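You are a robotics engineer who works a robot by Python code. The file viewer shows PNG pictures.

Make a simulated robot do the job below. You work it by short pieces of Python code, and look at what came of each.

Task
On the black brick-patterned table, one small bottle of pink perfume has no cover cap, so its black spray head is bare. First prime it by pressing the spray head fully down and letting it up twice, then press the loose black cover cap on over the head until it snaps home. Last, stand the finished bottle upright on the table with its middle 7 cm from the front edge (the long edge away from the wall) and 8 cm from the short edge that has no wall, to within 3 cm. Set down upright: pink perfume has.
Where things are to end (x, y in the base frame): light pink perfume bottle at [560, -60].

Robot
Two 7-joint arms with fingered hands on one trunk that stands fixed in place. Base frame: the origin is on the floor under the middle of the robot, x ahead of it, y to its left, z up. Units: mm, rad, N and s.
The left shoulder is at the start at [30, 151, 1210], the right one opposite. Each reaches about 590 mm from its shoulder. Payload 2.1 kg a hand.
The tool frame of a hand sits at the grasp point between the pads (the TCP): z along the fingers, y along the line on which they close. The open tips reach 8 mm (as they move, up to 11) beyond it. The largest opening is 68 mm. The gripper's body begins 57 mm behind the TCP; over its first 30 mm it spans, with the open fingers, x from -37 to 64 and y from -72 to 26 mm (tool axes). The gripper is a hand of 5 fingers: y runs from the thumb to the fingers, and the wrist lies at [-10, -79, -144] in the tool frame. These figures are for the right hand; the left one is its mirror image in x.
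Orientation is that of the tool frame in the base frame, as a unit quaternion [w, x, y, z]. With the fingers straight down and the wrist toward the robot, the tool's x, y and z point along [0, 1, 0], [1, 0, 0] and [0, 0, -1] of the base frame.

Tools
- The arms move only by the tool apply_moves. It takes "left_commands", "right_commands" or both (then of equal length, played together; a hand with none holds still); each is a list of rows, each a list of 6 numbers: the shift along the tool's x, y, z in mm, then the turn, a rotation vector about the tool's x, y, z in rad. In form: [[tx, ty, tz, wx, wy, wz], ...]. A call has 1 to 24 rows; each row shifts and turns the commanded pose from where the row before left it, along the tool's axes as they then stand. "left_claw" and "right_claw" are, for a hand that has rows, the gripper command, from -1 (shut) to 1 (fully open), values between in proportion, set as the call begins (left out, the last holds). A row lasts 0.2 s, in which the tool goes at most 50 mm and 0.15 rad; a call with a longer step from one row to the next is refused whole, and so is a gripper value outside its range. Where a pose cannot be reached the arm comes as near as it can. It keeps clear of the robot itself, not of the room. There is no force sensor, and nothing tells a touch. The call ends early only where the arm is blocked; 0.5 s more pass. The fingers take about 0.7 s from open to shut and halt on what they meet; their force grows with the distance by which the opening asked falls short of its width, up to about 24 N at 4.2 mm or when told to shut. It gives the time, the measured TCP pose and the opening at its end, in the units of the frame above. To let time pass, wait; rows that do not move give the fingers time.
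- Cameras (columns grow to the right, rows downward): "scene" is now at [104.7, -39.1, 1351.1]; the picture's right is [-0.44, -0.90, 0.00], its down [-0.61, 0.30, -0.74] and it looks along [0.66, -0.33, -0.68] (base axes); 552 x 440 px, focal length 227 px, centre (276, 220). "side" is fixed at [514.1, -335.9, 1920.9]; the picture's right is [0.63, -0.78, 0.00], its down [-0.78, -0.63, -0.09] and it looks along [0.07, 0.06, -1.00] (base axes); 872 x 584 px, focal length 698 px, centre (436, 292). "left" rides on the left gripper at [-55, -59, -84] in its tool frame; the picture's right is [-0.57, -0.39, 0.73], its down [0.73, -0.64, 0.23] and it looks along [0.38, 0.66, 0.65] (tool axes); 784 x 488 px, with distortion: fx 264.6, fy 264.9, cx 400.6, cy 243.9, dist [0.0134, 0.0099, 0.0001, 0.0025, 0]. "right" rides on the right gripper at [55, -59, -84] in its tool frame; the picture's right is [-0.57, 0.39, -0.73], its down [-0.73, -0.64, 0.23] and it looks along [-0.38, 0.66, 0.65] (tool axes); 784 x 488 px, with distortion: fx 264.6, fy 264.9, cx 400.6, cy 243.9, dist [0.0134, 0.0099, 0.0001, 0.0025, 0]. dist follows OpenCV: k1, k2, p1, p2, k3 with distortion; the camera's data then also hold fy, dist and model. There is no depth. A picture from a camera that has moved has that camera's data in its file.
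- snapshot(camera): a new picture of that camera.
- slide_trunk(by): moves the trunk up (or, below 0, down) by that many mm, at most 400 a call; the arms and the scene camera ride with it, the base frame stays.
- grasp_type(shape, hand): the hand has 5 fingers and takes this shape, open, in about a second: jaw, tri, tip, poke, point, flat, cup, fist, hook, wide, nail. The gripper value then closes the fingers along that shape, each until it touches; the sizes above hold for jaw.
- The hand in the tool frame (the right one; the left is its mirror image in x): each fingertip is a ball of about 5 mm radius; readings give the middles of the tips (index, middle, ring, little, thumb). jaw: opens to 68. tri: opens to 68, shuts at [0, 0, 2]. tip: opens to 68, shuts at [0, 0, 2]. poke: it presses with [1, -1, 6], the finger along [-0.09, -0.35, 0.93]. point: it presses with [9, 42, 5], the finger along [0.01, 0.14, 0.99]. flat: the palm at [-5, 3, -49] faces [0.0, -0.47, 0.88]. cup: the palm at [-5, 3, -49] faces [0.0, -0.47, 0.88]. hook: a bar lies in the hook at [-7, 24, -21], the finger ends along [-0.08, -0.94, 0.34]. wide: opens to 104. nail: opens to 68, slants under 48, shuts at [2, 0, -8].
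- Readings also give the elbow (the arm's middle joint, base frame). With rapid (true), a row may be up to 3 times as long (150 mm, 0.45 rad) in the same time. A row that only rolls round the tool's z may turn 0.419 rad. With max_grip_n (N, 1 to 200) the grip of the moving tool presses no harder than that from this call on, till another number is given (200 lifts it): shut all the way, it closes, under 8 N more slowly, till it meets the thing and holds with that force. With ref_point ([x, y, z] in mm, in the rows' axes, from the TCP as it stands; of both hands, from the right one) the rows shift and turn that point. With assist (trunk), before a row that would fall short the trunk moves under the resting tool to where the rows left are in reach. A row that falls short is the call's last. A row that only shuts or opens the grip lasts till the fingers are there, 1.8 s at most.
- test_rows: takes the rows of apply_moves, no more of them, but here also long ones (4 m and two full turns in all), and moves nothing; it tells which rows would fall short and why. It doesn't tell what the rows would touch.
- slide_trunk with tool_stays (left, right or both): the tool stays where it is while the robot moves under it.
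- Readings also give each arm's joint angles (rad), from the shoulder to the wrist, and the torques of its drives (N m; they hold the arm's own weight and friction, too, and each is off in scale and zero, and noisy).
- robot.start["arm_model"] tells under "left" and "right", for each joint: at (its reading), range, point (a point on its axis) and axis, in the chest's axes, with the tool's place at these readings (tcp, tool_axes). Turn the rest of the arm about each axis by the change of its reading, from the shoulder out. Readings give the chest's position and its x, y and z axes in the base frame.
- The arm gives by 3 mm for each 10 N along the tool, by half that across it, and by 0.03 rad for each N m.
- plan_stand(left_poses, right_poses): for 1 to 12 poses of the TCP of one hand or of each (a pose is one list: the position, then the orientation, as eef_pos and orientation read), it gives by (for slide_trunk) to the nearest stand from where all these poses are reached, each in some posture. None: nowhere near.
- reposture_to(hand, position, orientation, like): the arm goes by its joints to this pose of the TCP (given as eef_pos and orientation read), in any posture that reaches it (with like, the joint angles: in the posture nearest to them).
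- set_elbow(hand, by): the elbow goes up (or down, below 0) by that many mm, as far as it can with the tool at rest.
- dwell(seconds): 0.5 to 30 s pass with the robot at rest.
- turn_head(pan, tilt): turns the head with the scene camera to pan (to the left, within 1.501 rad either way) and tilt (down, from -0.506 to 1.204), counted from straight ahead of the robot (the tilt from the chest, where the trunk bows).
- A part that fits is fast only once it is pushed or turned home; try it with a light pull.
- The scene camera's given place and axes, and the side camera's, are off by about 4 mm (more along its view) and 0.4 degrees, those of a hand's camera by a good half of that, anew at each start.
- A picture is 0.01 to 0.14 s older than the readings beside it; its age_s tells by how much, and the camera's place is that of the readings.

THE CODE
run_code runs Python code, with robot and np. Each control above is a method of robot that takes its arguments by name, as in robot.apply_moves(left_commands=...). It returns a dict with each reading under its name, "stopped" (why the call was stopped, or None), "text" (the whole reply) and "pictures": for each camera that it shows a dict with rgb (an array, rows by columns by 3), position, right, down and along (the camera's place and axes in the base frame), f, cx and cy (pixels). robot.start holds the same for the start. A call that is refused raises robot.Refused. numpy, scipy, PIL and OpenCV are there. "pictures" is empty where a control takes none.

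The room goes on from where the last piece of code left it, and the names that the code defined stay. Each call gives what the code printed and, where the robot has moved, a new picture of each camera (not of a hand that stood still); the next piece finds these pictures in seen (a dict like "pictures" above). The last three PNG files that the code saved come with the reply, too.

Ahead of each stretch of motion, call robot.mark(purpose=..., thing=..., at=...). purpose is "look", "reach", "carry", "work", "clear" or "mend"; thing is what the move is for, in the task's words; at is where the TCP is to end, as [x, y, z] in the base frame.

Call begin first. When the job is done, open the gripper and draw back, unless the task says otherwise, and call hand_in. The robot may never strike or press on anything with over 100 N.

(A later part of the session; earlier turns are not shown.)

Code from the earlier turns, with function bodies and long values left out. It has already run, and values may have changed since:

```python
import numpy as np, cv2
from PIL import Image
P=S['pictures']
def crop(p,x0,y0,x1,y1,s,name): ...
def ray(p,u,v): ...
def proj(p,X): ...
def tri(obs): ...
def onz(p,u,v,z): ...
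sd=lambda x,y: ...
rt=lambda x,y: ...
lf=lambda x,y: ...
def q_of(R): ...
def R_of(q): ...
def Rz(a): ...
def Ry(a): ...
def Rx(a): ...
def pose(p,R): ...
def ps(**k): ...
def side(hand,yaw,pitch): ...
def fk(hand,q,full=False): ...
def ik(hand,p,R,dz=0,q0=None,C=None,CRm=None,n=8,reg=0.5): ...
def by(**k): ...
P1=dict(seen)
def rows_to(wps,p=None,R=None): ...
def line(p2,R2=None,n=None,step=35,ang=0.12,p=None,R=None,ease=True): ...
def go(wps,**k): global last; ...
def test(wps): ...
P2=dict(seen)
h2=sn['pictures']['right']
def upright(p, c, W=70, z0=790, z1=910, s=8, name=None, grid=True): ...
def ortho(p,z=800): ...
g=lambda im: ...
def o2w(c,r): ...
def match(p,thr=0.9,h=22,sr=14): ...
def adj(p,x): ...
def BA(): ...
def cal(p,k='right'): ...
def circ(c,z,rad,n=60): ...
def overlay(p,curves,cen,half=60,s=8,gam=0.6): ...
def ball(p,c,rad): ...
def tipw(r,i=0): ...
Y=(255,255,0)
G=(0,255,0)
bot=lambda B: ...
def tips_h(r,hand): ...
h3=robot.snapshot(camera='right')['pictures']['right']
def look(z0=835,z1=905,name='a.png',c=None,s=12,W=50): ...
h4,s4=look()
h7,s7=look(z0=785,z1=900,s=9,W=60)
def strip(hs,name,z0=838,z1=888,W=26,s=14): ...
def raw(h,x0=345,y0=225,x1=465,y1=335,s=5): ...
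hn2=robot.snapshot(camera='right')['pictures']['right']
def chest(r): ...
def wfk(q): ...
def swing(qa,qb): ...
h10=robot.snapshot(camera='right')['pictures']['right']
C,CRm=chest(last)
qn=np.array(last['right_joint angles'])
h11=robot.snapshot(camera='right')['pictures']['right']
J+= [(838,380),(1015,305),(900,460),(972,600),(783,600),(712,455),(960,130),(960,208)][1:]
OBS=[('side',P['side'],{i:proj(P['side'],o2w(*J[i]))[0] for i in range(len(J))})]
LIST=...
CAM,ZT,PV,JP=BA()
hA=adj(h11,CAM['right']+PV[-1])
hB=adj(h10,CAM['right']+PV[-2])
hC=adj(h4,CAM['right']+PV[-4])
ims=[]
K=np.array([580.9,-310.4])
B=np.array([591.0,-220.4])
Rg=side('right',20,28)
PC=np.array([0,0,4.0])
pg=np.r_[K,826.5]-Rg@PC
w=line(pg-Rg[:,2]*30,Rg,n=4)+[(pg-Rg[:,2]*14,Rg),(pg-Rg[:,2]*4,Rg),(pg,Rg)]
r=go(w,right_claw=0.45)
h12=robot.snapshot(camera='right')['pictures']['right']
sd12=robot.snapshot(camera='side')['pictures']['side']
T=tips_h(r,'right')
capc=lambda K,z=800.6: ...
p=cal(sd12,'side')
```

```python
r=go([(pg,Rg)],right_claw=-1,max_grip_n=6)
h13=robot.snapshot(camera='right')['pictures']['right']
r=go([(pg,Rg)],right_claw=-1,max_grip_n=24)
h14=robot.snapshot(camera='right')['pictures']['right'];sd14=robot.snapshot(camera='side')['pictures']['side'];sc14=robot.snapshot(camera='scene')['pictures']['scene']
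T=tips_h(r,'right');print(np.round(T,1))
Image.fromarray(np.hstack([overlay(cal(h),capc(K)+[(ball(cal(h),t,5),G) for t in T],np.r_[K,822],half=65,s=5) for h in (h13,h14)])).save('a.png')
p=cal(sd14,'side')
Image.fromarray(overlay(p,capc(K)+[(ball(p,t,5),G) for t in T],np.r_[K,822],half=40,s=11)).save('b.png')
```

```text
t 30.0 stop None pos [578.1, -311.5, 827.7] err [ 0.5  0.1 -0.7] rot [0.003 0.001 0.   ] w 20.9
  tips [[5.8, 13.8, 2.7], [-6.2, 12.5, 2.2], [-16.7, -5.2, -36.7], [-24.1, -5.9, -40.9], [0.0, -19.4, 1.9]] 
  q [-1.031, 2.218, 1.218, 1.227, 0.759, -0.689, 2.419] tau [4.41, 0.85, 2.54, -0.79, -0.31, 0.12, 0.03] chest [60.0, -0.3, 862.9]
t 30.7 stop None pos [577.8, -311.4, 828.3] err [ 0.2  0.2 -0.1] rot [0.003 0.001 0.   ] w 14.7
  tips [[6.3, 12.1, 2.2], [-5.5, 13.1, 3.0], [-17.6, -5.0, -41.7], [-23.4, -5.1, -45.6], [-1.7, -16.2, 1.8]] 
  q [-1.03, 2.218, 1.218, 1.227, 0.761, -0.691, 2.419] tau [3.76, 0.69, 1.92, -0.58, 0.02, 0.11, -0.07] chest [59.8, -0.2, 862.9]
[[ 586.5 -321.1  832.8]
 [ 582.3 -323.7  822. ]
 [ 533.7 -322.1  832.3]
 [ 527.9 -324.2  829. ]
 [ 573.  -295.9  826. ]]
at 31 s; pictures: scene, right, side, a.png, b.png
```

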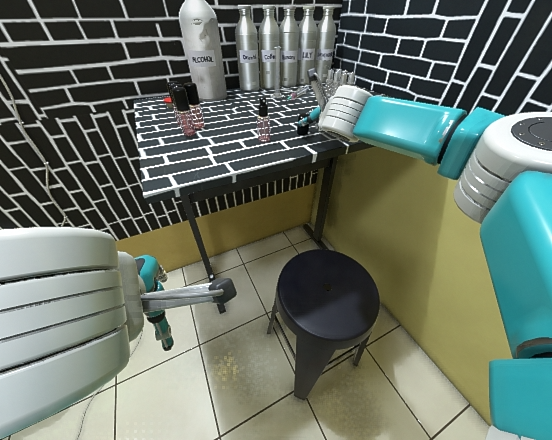

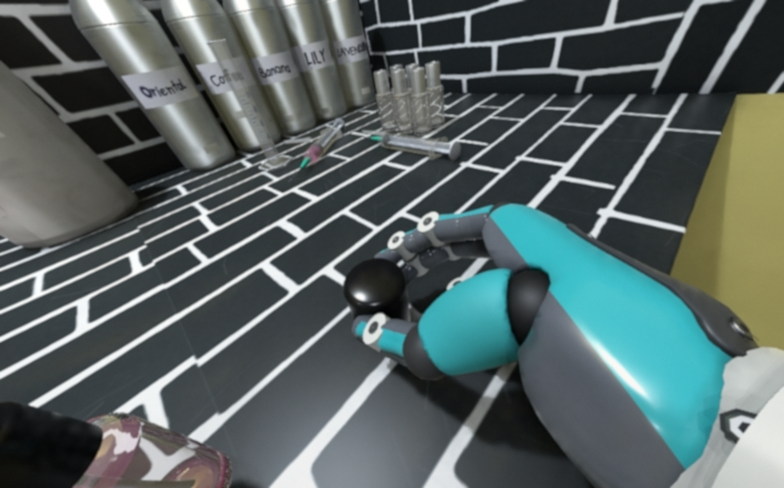

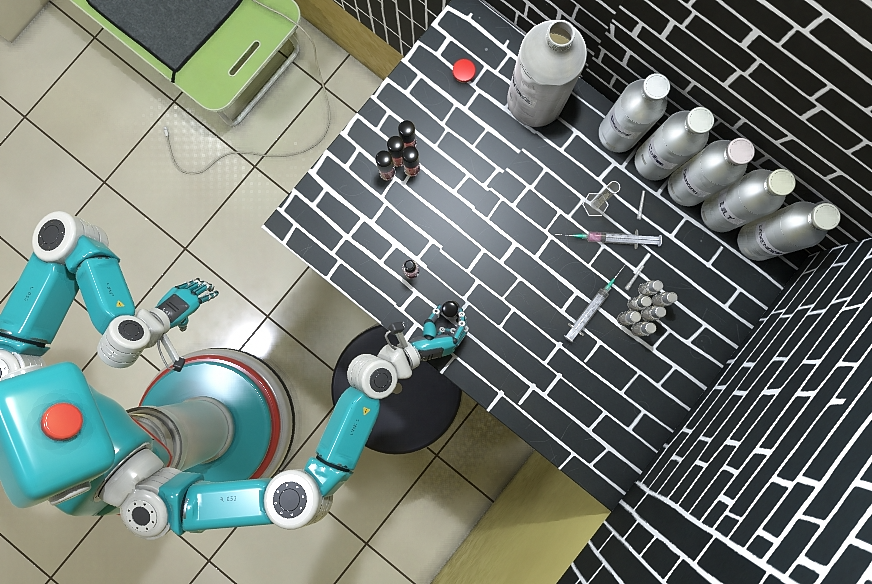

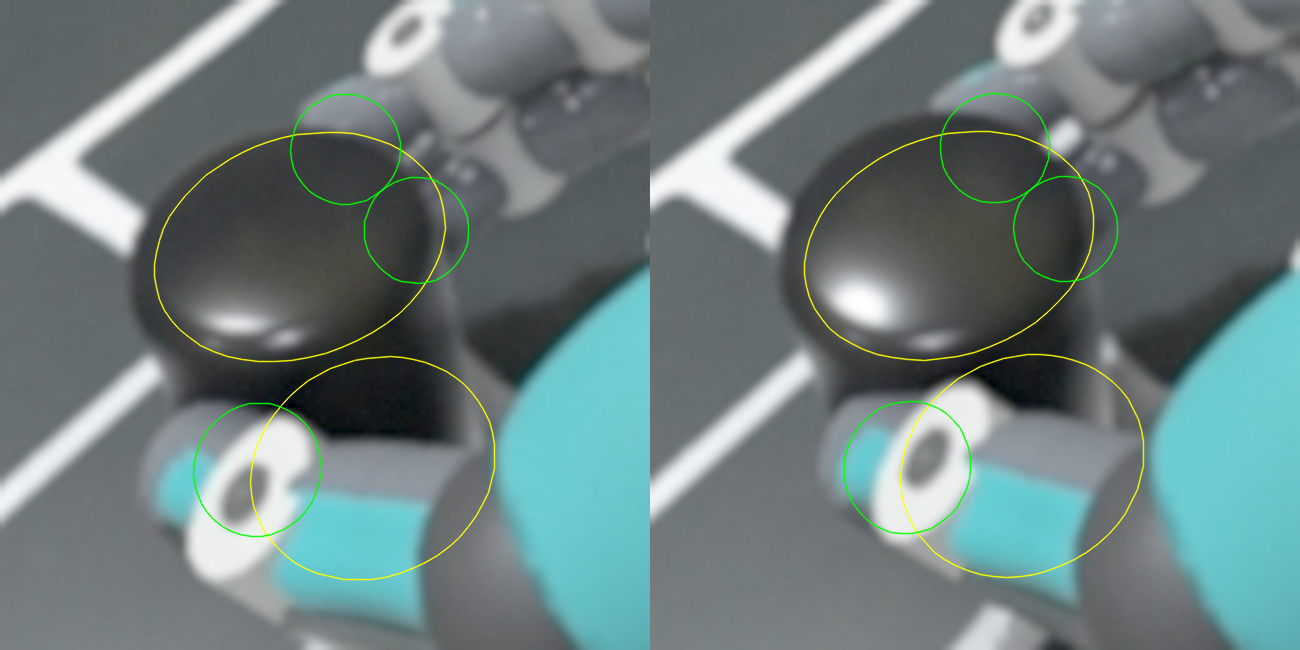

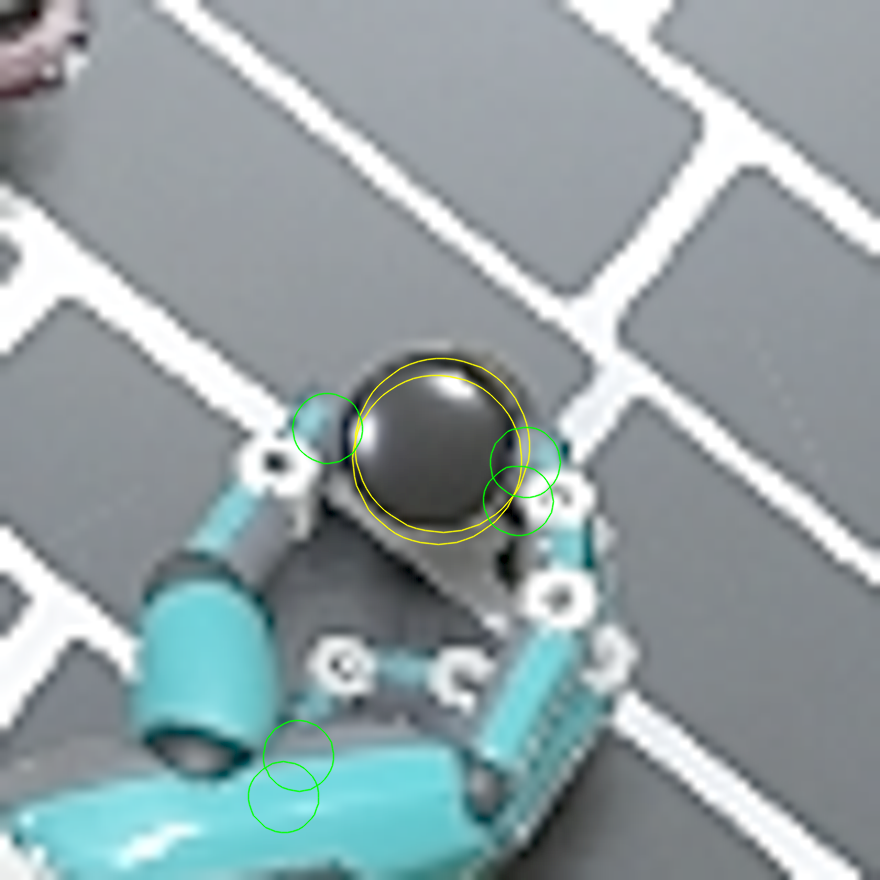

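```python
def zoom(p,cen,half,s,gam=0.6): return overlay(p,[],cen,half=half,s=s,gam=gam)
c=np.r_[K,820]
Image.fromarray(np.hstack([zoom(cal(sd12,'side'),c,16,20),zoom(cal(sd14,'side'),c,16,20)])).save('a.png')
Image.fromarray(np.hstack([upright(cal(h),K,z0=785,z1=855,W=44,s=10)[0] for h in (h12,h13,h14)])).save('b.png')
Image.fromarray(np.hstack([upright(cal(h,'scene'),K,z0=785,z1=855,W=50,s=10)[0] for h in (s9 if 's9' in dir() else s7,sc14)])).save('c.png')
print(upright(cal(h14),K)[1:],upright(cal(sc14,'scene'),K)[1:])
```

```text
(array([-0.49255199, -0.87028302,  0.        ]), array([ 0.87028302, -0.49255199,  0.        ])) (array([-0.54741032, -0.83686435,  0.        ]), array([ 0.83686435, -0.54741032,  0.        ]))
at 31 s; pictures: a.png, b.png, c.png
```

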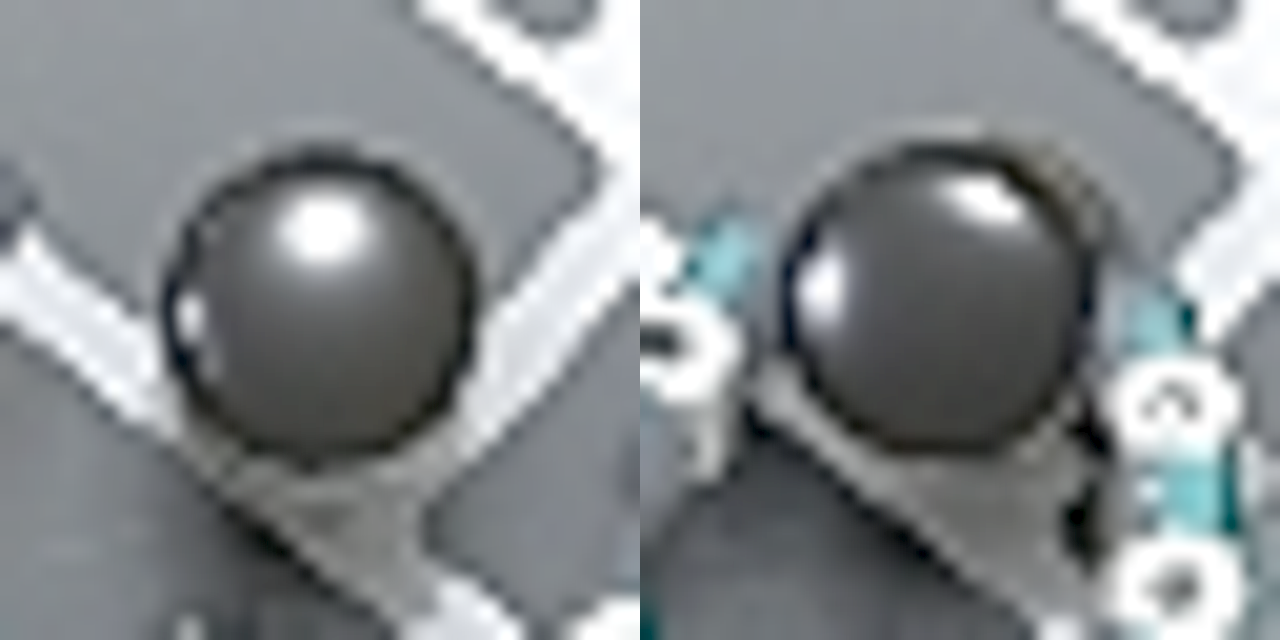

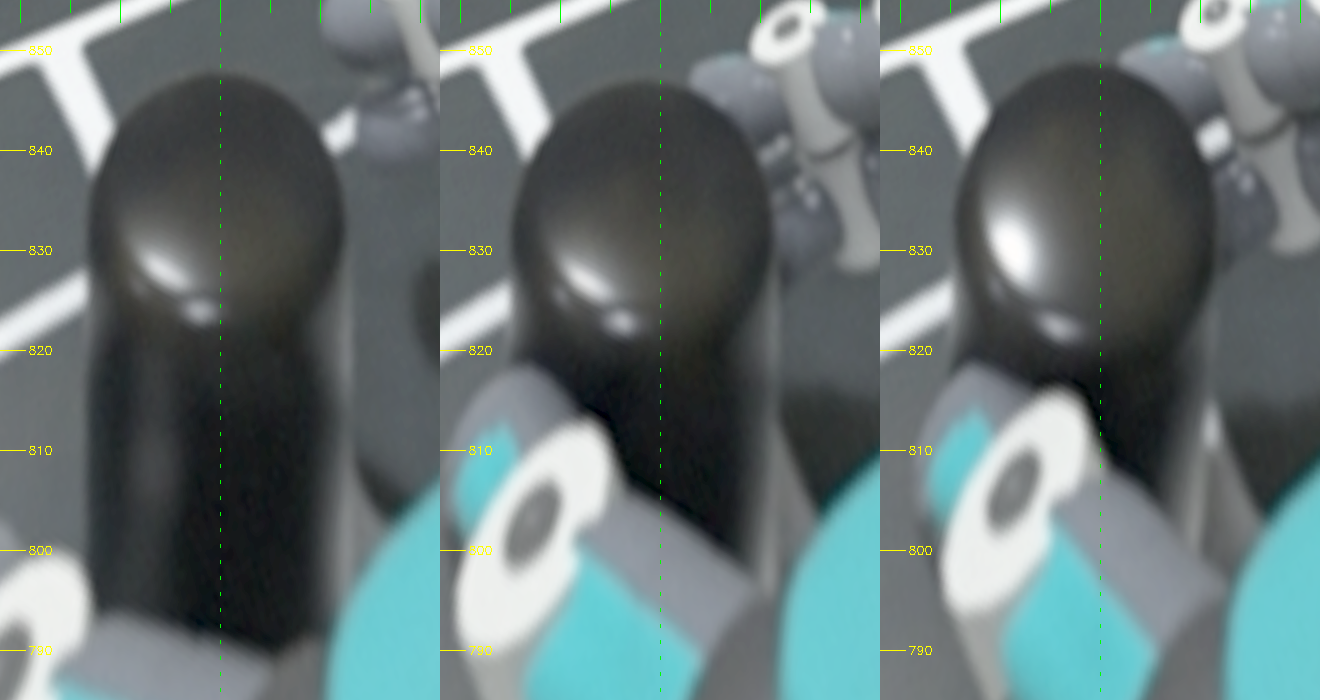

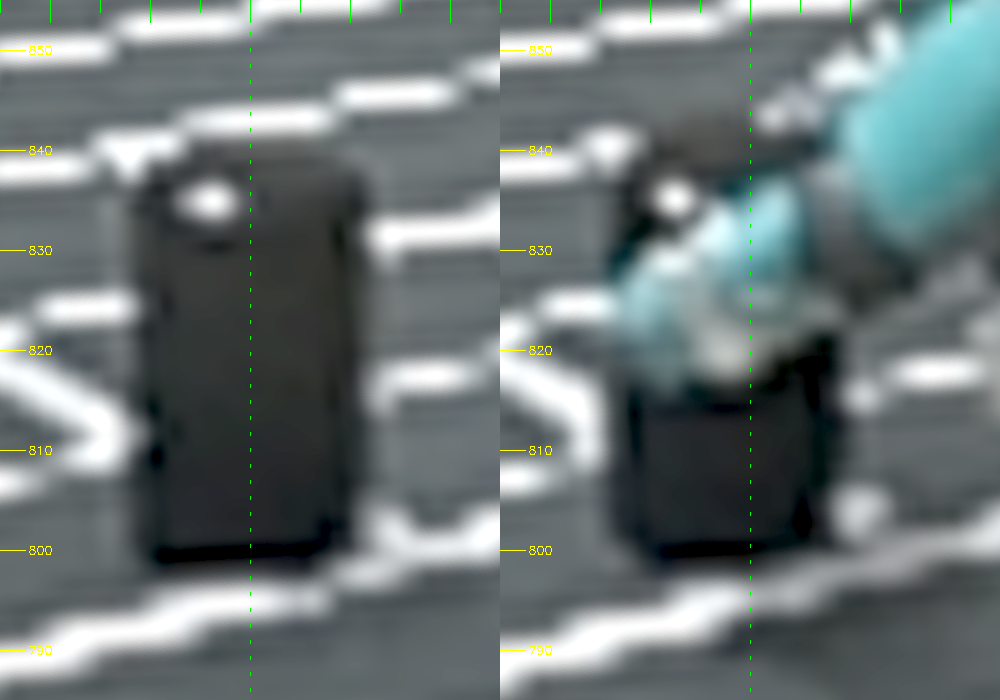

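```python
r=robot.dwell(seconds=1.5);last=r;print(r['right_eef_pos'],r['right_fingertips'],r['right_width'],r['right_joint torques'])
h15=robot.snapshot(camera='right')['pictures']['right'];sd15=robot.snapshot(camera='side')['pictures']['side']
Image.fromarray(np.hstack([raw(h,325,225,435,365,5) for h in (h14,h15)])).save('a.png')
Image.fromarray(np.hstack([zoom(cal(sd14,'side'),c,16,20),zoom(cal(sd15,'side'),c,16,20)])).save('b.png')
```

```text
[577.8, -311.2, 828.3] [[5.8, 12.7, 3.2], [-6.7, 11.8, 3.2], [-16.1, -3.3, -42.6], [-25.6, -3.8, -45.6], [1.8, -15.5, 2.5]] 13.0 [3.57, 0.85, 1.81, -1.13, -0.2, -0.12, -0.06]
at 32 s; pictures: scene, side, a.png, b.png
```

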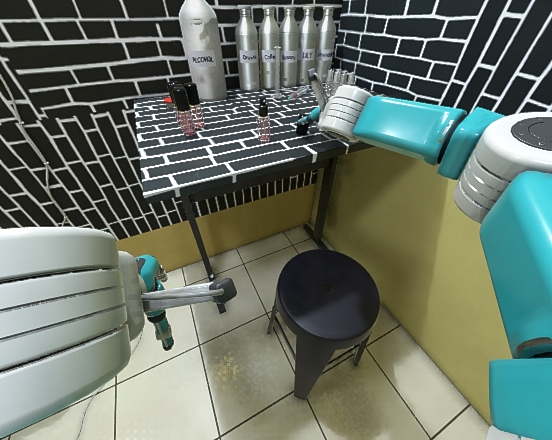

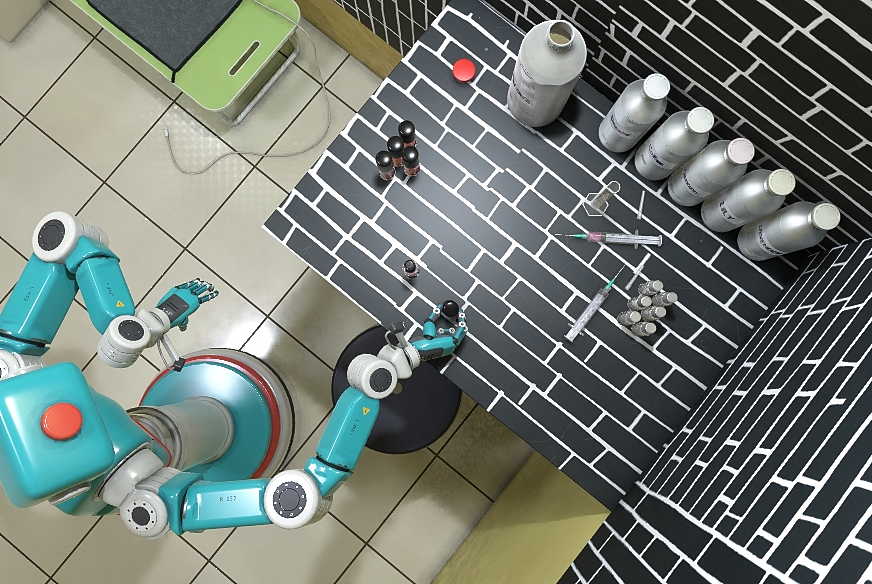

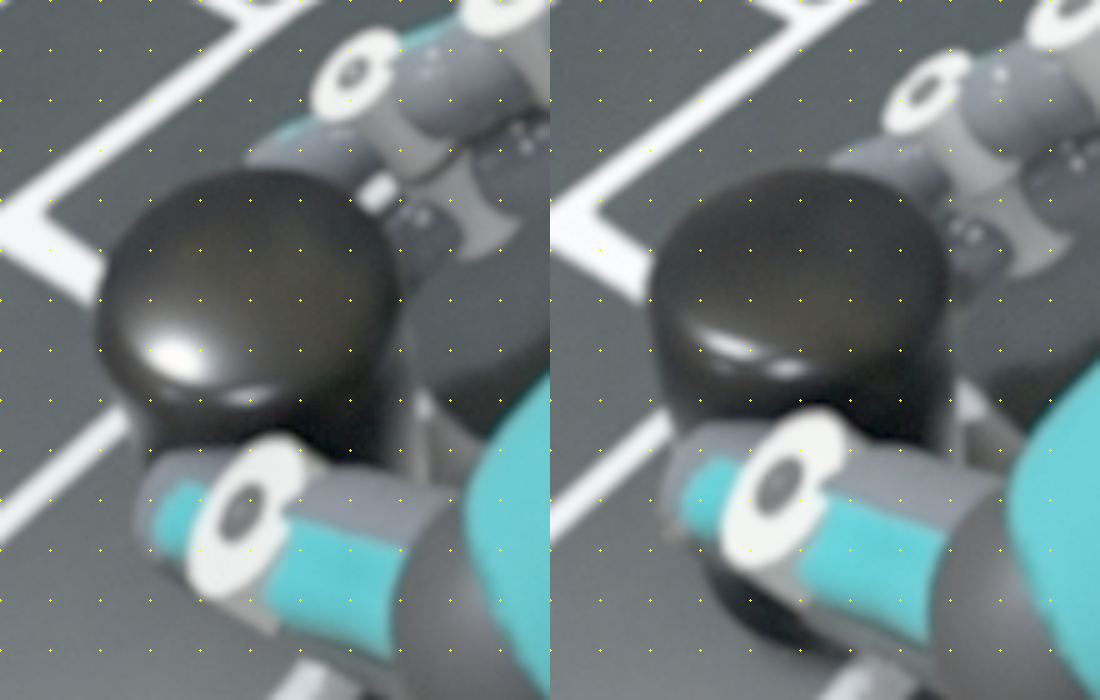

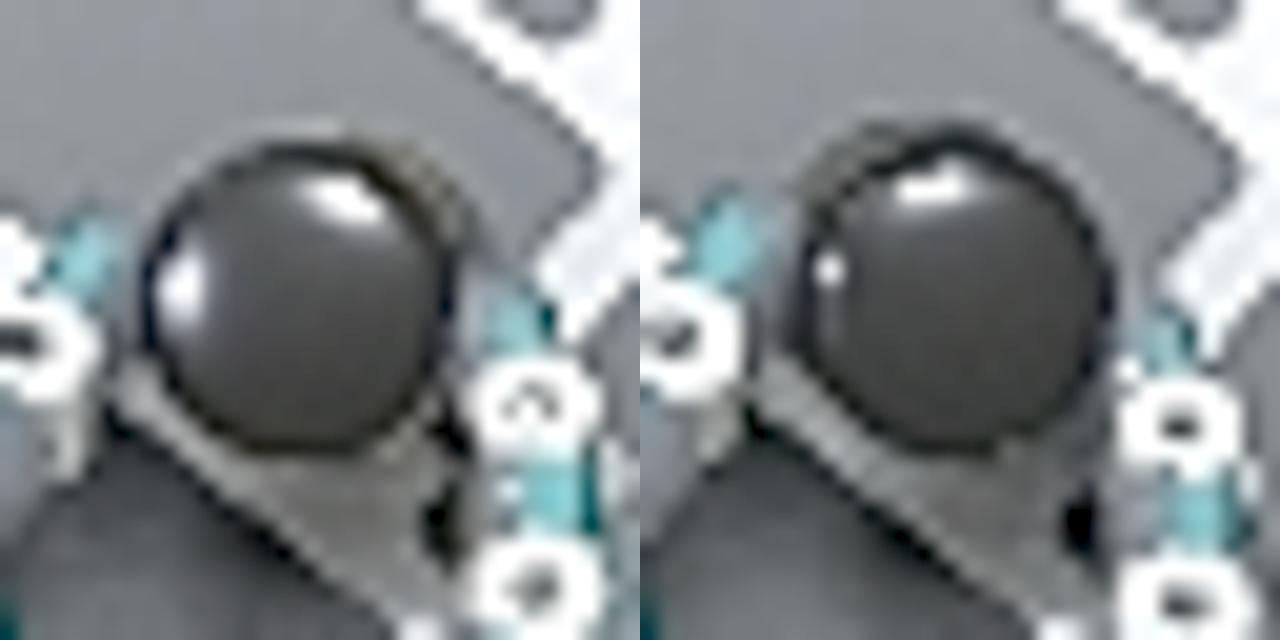

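```python
robot.mark(purpose="mend",thing="loose black cover cap",at=[580,-310,828])
r=go([(pg,Rg)],right_claw=-1,max_grip_n=5)
h16=robot.snapshot(camera='right')['pictures']['right']
r=go([(pg,Rg)],right_claw=0.0)
h17=robot.snapshot(camera='right')['pictures']['right'];sd17=robot.snapshot(camera='side')['pictures']['side']
T=tips_h(r,'right');print(np.round(T,1))
Image.fromarray(np.hstack([overlay(cal(h),capc(K)+[(ball(cal(h),t,4),G) for t in T],np.r_[K,822],half=65,s=5) for h in (h16,h17)])).save('a.png')
p=cal(sd17,'side')
Image.fromarray(overlay(p,capc(K)+[(ball(p,t,4),G) for t in T],np.r_[K,822],half=30,s=14)).save('b.png')
```

```text
t 32.8 stop None pos [577.3, -310.3, 829.8] err [-0.3  1.3  1.4] rot [0.005 0.001 0.001] w 15.3
  tips [[5.8, 11.5, 2.9], [-6.7, 11.8, 3.2], [-16.2, -2.3, -43.8], [-23.6, -4.3, -45.6], [-2.8, -17.9, 2.3]] 
  q [-1.031, 2.22, 1.218, 1.223, 0.764, -0.689, 2.416] tau [2.81, 0.87, 1.42, -0.93, -0.2, -0.17, -0.03] chest [58.7, -1.1, 864.8]
t 34.1 stop None pos [578.1, -311.0, 828.8] err [0.5 0.6 0.4] rot [0.003 0.001 0.   ] w 34.2
  tips [[5.9, 22.1, 3.2], [-6.3, 22.4, 2.7], [-15.9, -4.3, -38.3], [-23.6, -5.0, -42.1], [-0.4, -21.8, 2.3]] 
  q [-1.031, 2.218, 1.218, 1.227, 0.759, -0.691, 2.419] tau [4.55, 0.93, 2.57, -0.82, -0.31, 0.11, 0.01] chest [59.2, -1.4, 864.8]
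[[ 590.9 -329.9  832.4]
 [ 585.2 -332.2  821.9]
 [ 537.8 -321.1  832.7]
 [ 531.1 -322.8  827.7]
 [ 572.4 -289.9  827.4]]
at 34 s; pictures: scene, right, side, a.png, b.png
```

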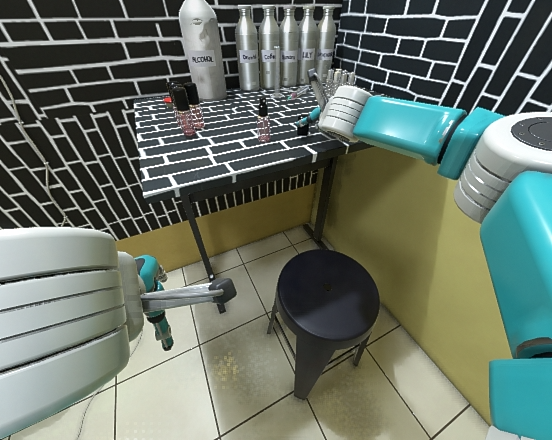

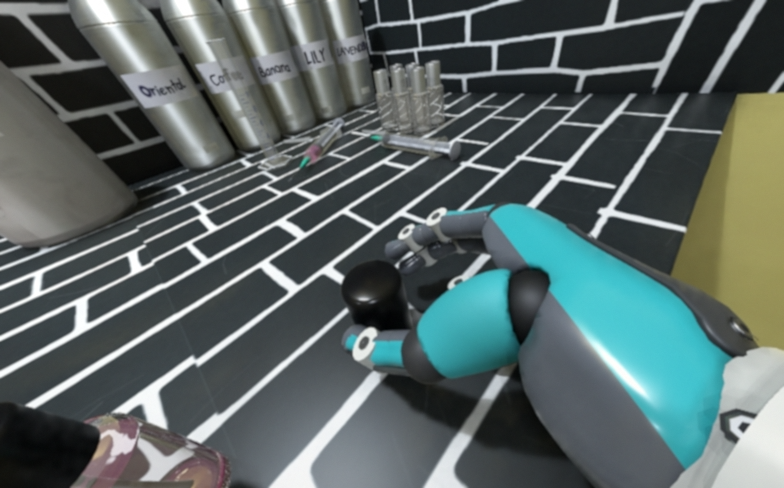

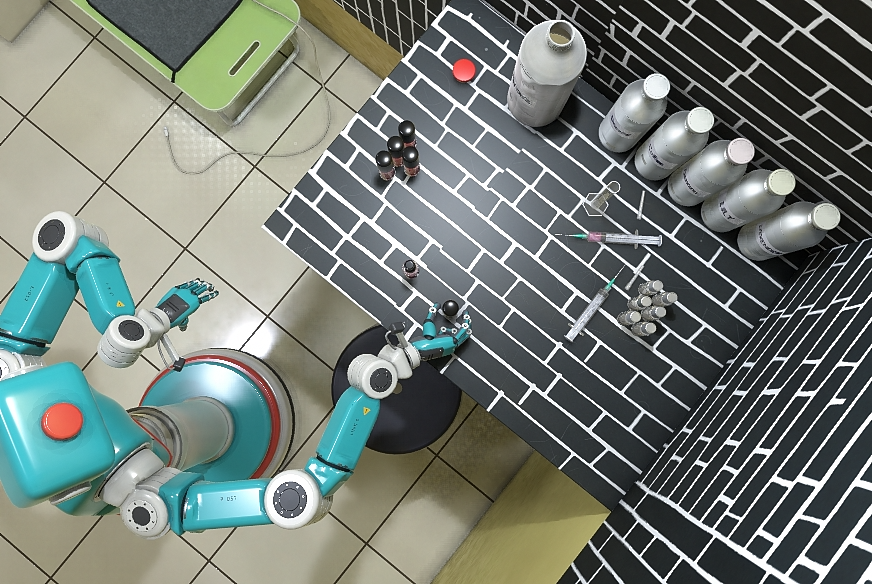

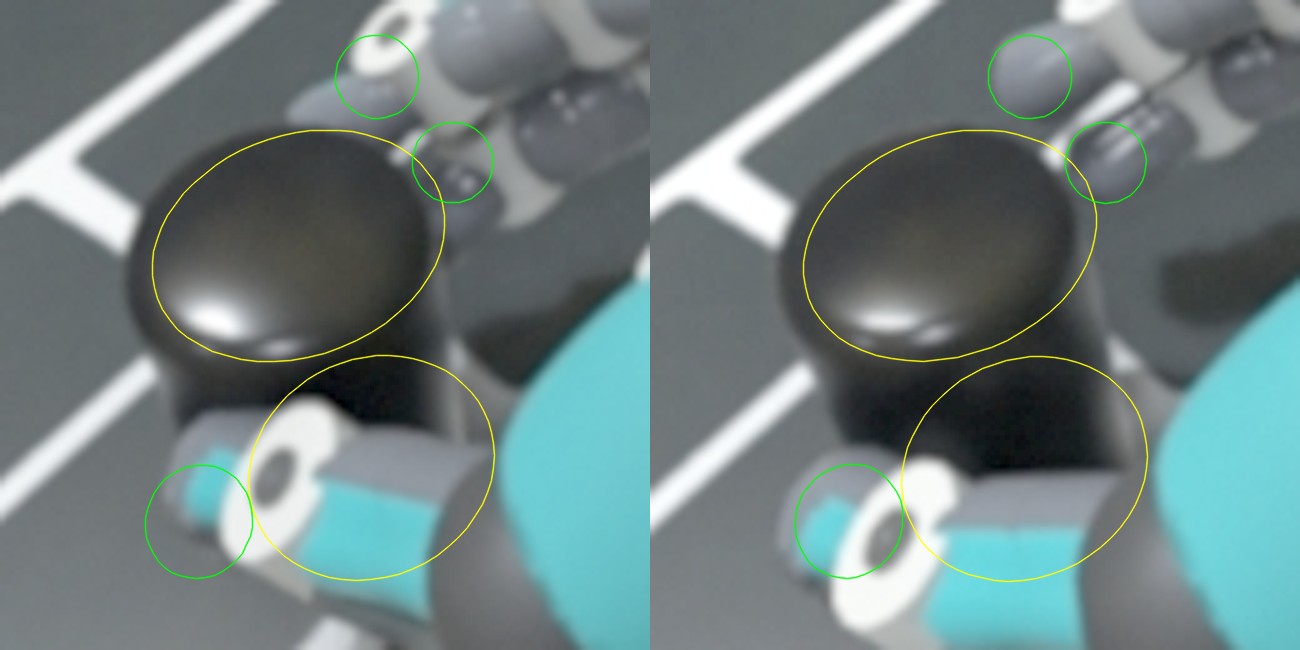

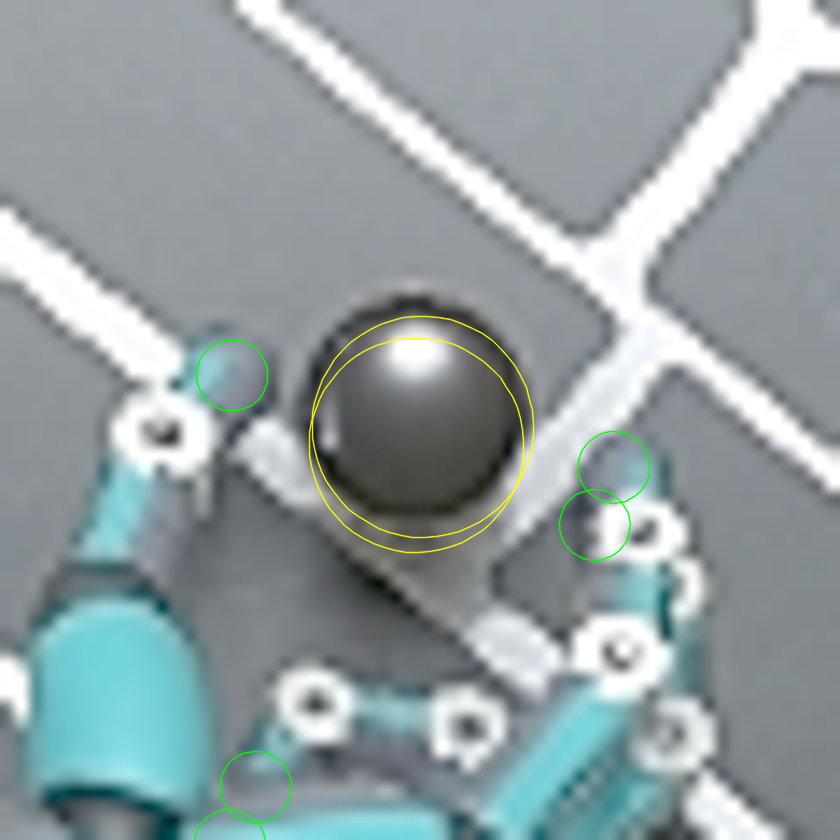

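```python
K=np.array([581.9,-308.3]);PIT=23
Rg=side('right',20,PIT);fw=Rz(20)@np.array([1.,0,0]);lf_=Rz(20)@np.array([0,1.,0])
pg=np.r_[K,827.3]-fw*1.6-lf_*0.7-np.array([0.4,0.4,0])
R2=side('right',42,PIT);R3=side('right',60,PIT)
w=line(pg,Rg,n=1)+line(pg+[0,0,85],R2,p=pg,R=Rg,n=2,ease=False)+line(np.r_[B,915],R2,p=pg+[0,0,85],R=R2,n=2,ease=False)+line(np.r_[B,862],R2,p=np.r_[B,915],R=R2,n=1)+line([560,-60,892],R3,p=np.r_[B,865],R=R2,n=6,ease=False)+line([560,-60,872],R3,p=[560,-60,892],R=R3,n=1)
t=robot.test_rows(right_commands=rows_to(w)[0])['text'];print(t)
if t.startswith('every'):
    r=go(line(pg,Rg,n=2,ease=False))
    h18=robot.snapshot(camera='right')['pictures']['right']
    r=go([(pg,Rg)],right_claw=-1,max_grip_n=7)
    h19=robot.snapshot(camera='right')['pictures']['right'];sd19=robot.snapshot(camera='side')['pictures']['side']
    T=tips_h(r,'right');print(np.round(T,1))
    Image.fromarray(np.hstack([overlay(cal(h),capc(K),np.r_[K,822],half=65,s=5) for h in (h18,h19)])).save('a.png')
    p=cal(sd19,'side')
    Image.fromarray(overlay(p,capc(K)+[(ball(p,t,4),G) for t in T],np.r_[K,822],half=30,s=14)).save('b.png')
```

```text
every row is in reach
right fingertips at the last pose, as now bent (base frame): [[582.0, -67.0, 876.0], [579.0, -71.0, 865.0], [535.0, -94.0, 873.0], [531.0, -100.0, 867.0], [542.0, -47.0, 871.0]]
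t 35.0 stop None pos [580.5, -309.7, 827.1] err [ 0.3  0.2 -0.2] rot [ 0.002 -0.001  0.002] w 33.5
  tips [[5.9, 22.1, 3.2], [-4.4, 21.4, 2.1], [-15.5, -6.0, -37.3], [-23.9, -5.4, -40.6], [-0.4, -21.8, 2.3]] 
  q [-1.002, 2.222, 1.108, 1.246, 0.62, -0.614, 2.658] tau [4.18, 1.39, 2.76, -1.08, -0.34, 0.05, 0.04] chest [60.2, -1.5, 863.4]
t 35.9 stop None pos [580.6, -309.9, 827.1] err [ 0.4  0.  -0.2] rot [ 0.002 -0.001  0.002] w 19.5
  tips [[6.0, 14.3, 2.9], [-6.2, 13.9, 3.3], [-15.5, -6.0, -37.3], [-23.9, -5.4, -40.6], [0.0, -18.7, 2.3]] 
  q [-1.002, 2.222, 1.11, 1.246, 0.621, -0.616, 2.658] tau [4.42, 0.99, 2.47, -0.9, -0.28, 0.06, 0.01] chest [60.3, -1.5, 863.3]
[[ 590.2 -321.6  831.5]
 [ 586.  -322.7  820.1]
 [ 540.6 -318.1  827.4]
 [ 534.9 -320.9  820.9]
 [ 576.2 -291.6  826.2]]
at 36 s; pictures: scene, right, side, a.png, b.png
```

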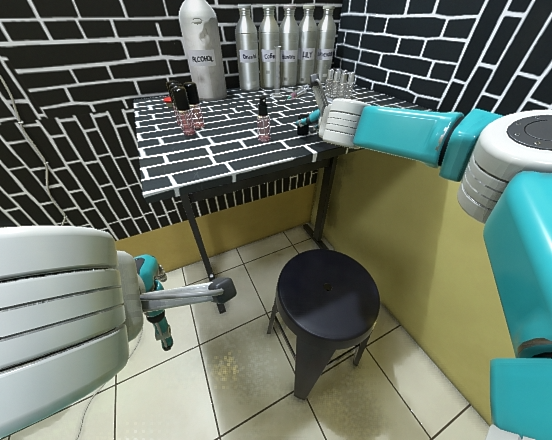

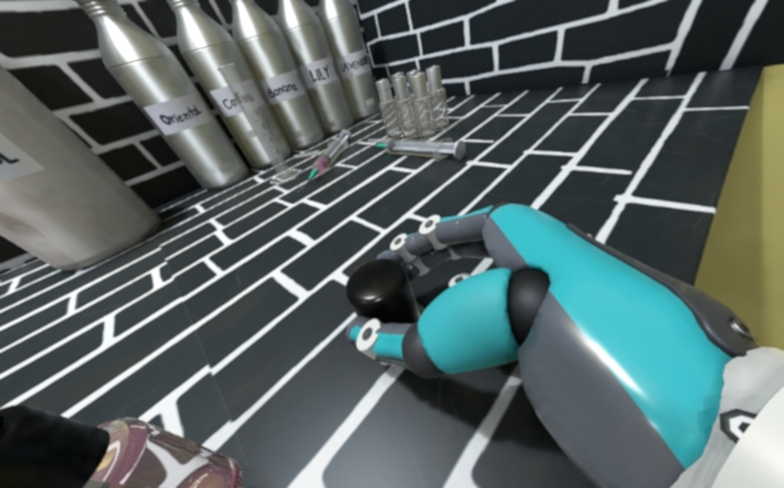

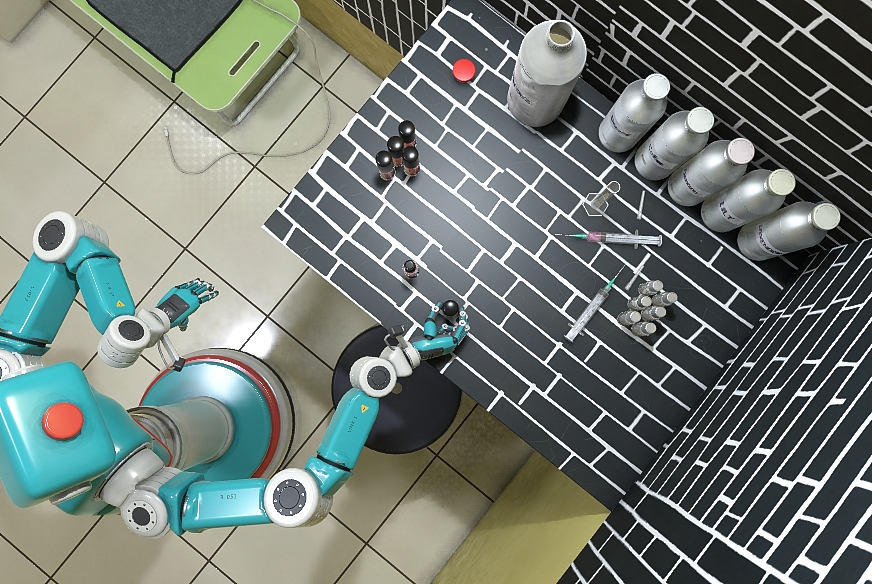

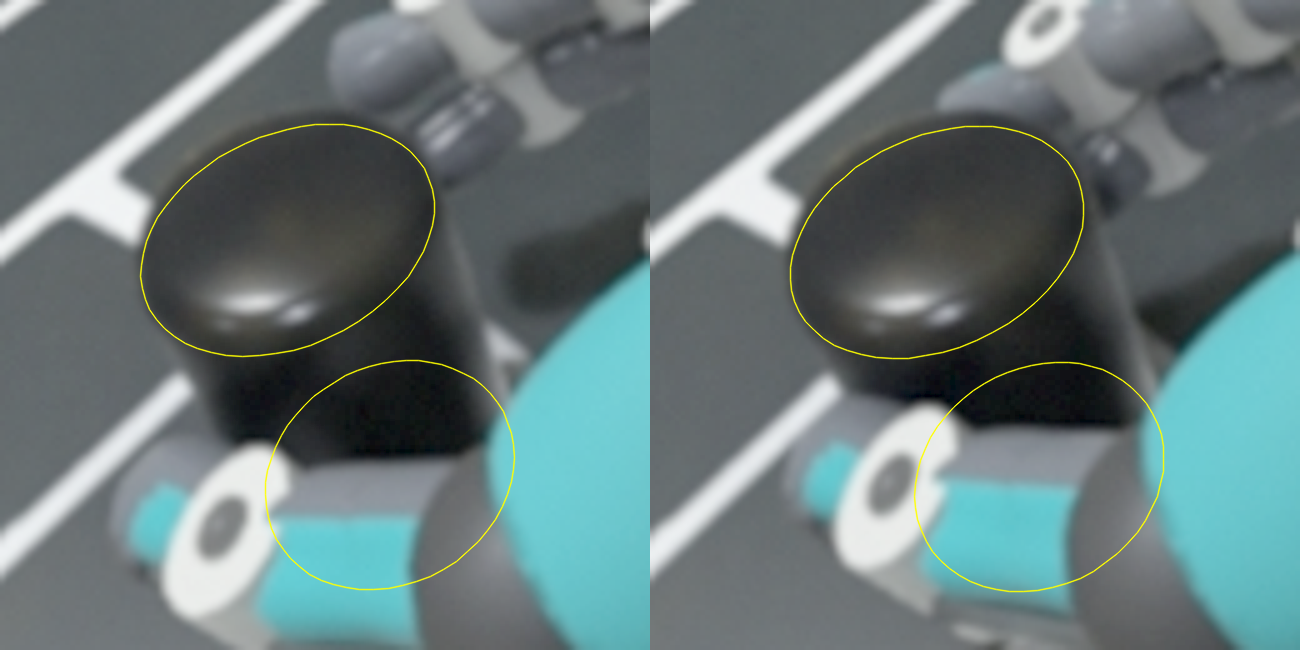

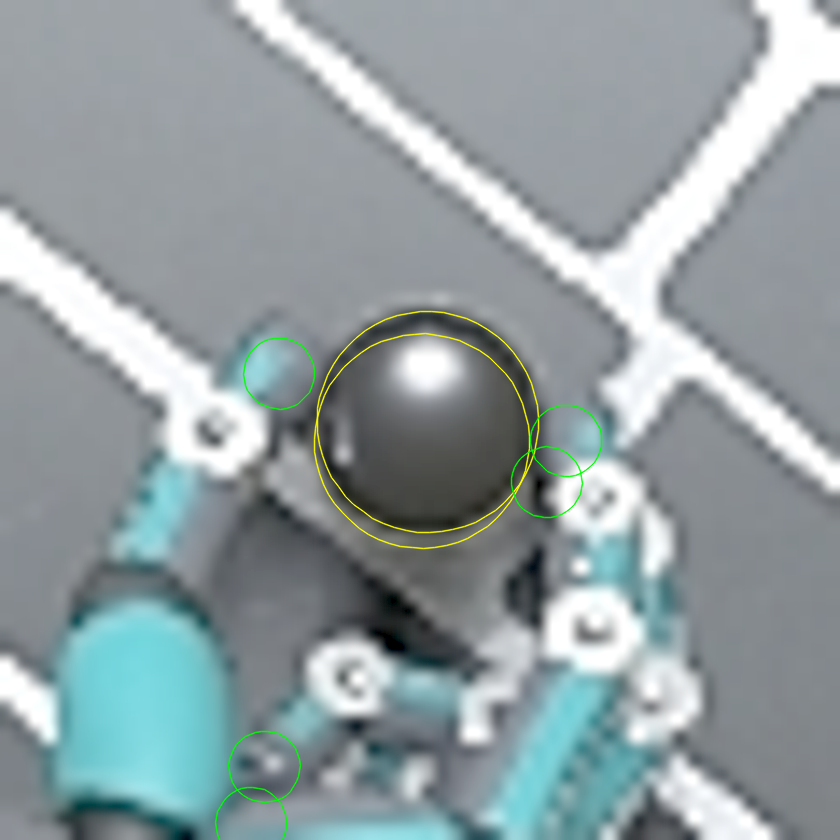

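```python
Rm=R_of(last['right_orientation']);pm=np.array(last['right_eef_pos'])
CAPT=Rm.T@(np.r_[K,800.6]-pm);AXT=Rm.T@np.array([0,0,1.]);print(CAPT,AXT)
R2=side('right',42,PIT)
def tcp_for(c,R): return np.array(c,float)-R@CAPT
robot.mark(purpose="carry",thing="loose black cover cap",at=[float(x) for x in tcp_for(np.r_[B,862],R2)])
w=[]
for s,z,yw in ((0,808,20),(0.03,828,22),(0.12,856,26),(0.32,880,31),(0.6,893,36),(0.85,893,40),(0.97,890,42),(1,888.5,42)):
    R_=side('right',yw,PIT);w.append((tcp_for(np.r_[K+(B-K)*s,z],R_),R_))
r=go(w)
def snaps(): return [robot.snapshot(camera=k)['pictures'][k] for k in ('right','scene','side')]
h20,sc20,sd20=snaps()
def capw(r):
    Rm=R_of(r['right_orientation']);return np.array(r['right_eef_pos'])+Rm@CAPT,Rm@AXT
print(capw(r))
Image.fromarray(np.hstack([raw(h,325,225,445,385,5) for h in (h19,h20)])).save('a.png')
a,e,d=upright(cal(h20),B,z0=780,z1=945,W=60,s=6);b,e2,d2=upright(cal(sc20,'scene'),B,z0=780,z1=945,W=60,s=6);print(e,e2)
Image.fromarray(np.hstack([a,b])).save('b.png')
cb=capw(r)[0];p=cal(sd20,'side')
Image.fromarray(overlay(p,capc(cb[:2],cb[2])+[(circ(B,800.6,13),G)],np.r_[B,890],half=30,s=14)).save('c.png')
```

```text
[-23.7182467   -1.01601642  11.95460096] [ 0.92099947 -0.00151338 -0.38956089]
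t 38.5 stop None pos [591.0, -223.1, 914.8] err [ 0.6 -0.8 -0.2] rot [0.002 0.001 0.002] w 18.9
  tips [[5.6, 13.1, 1.6], [-6.2, 13.9, 3.3], [-15.9, -5.2, -41.4], [-22.7, -4.2, -45.0], [0.1, -17.4, 2.2]] 
  q [-0.813, 2.386, 1.129, 1.084, 1.459, -0.468, 1.813] tau [4.93, 0.88, 2.23, -0.93, -0.25, 0.23, 0.04] chest [60.3, -1.3, 863.3]
(array([ 591.59198499, -221.13557013,  888.29923456]), array([5.02144476e-04, 2.36251951e-04, 9.99999846e-01]))
[-0.04886608 -0.99880534  0.        ] [-0.3930186  -0.91953052  0.        ]
at 39 s; pictures: scene, right, side, a.png, b.png, c.png
```

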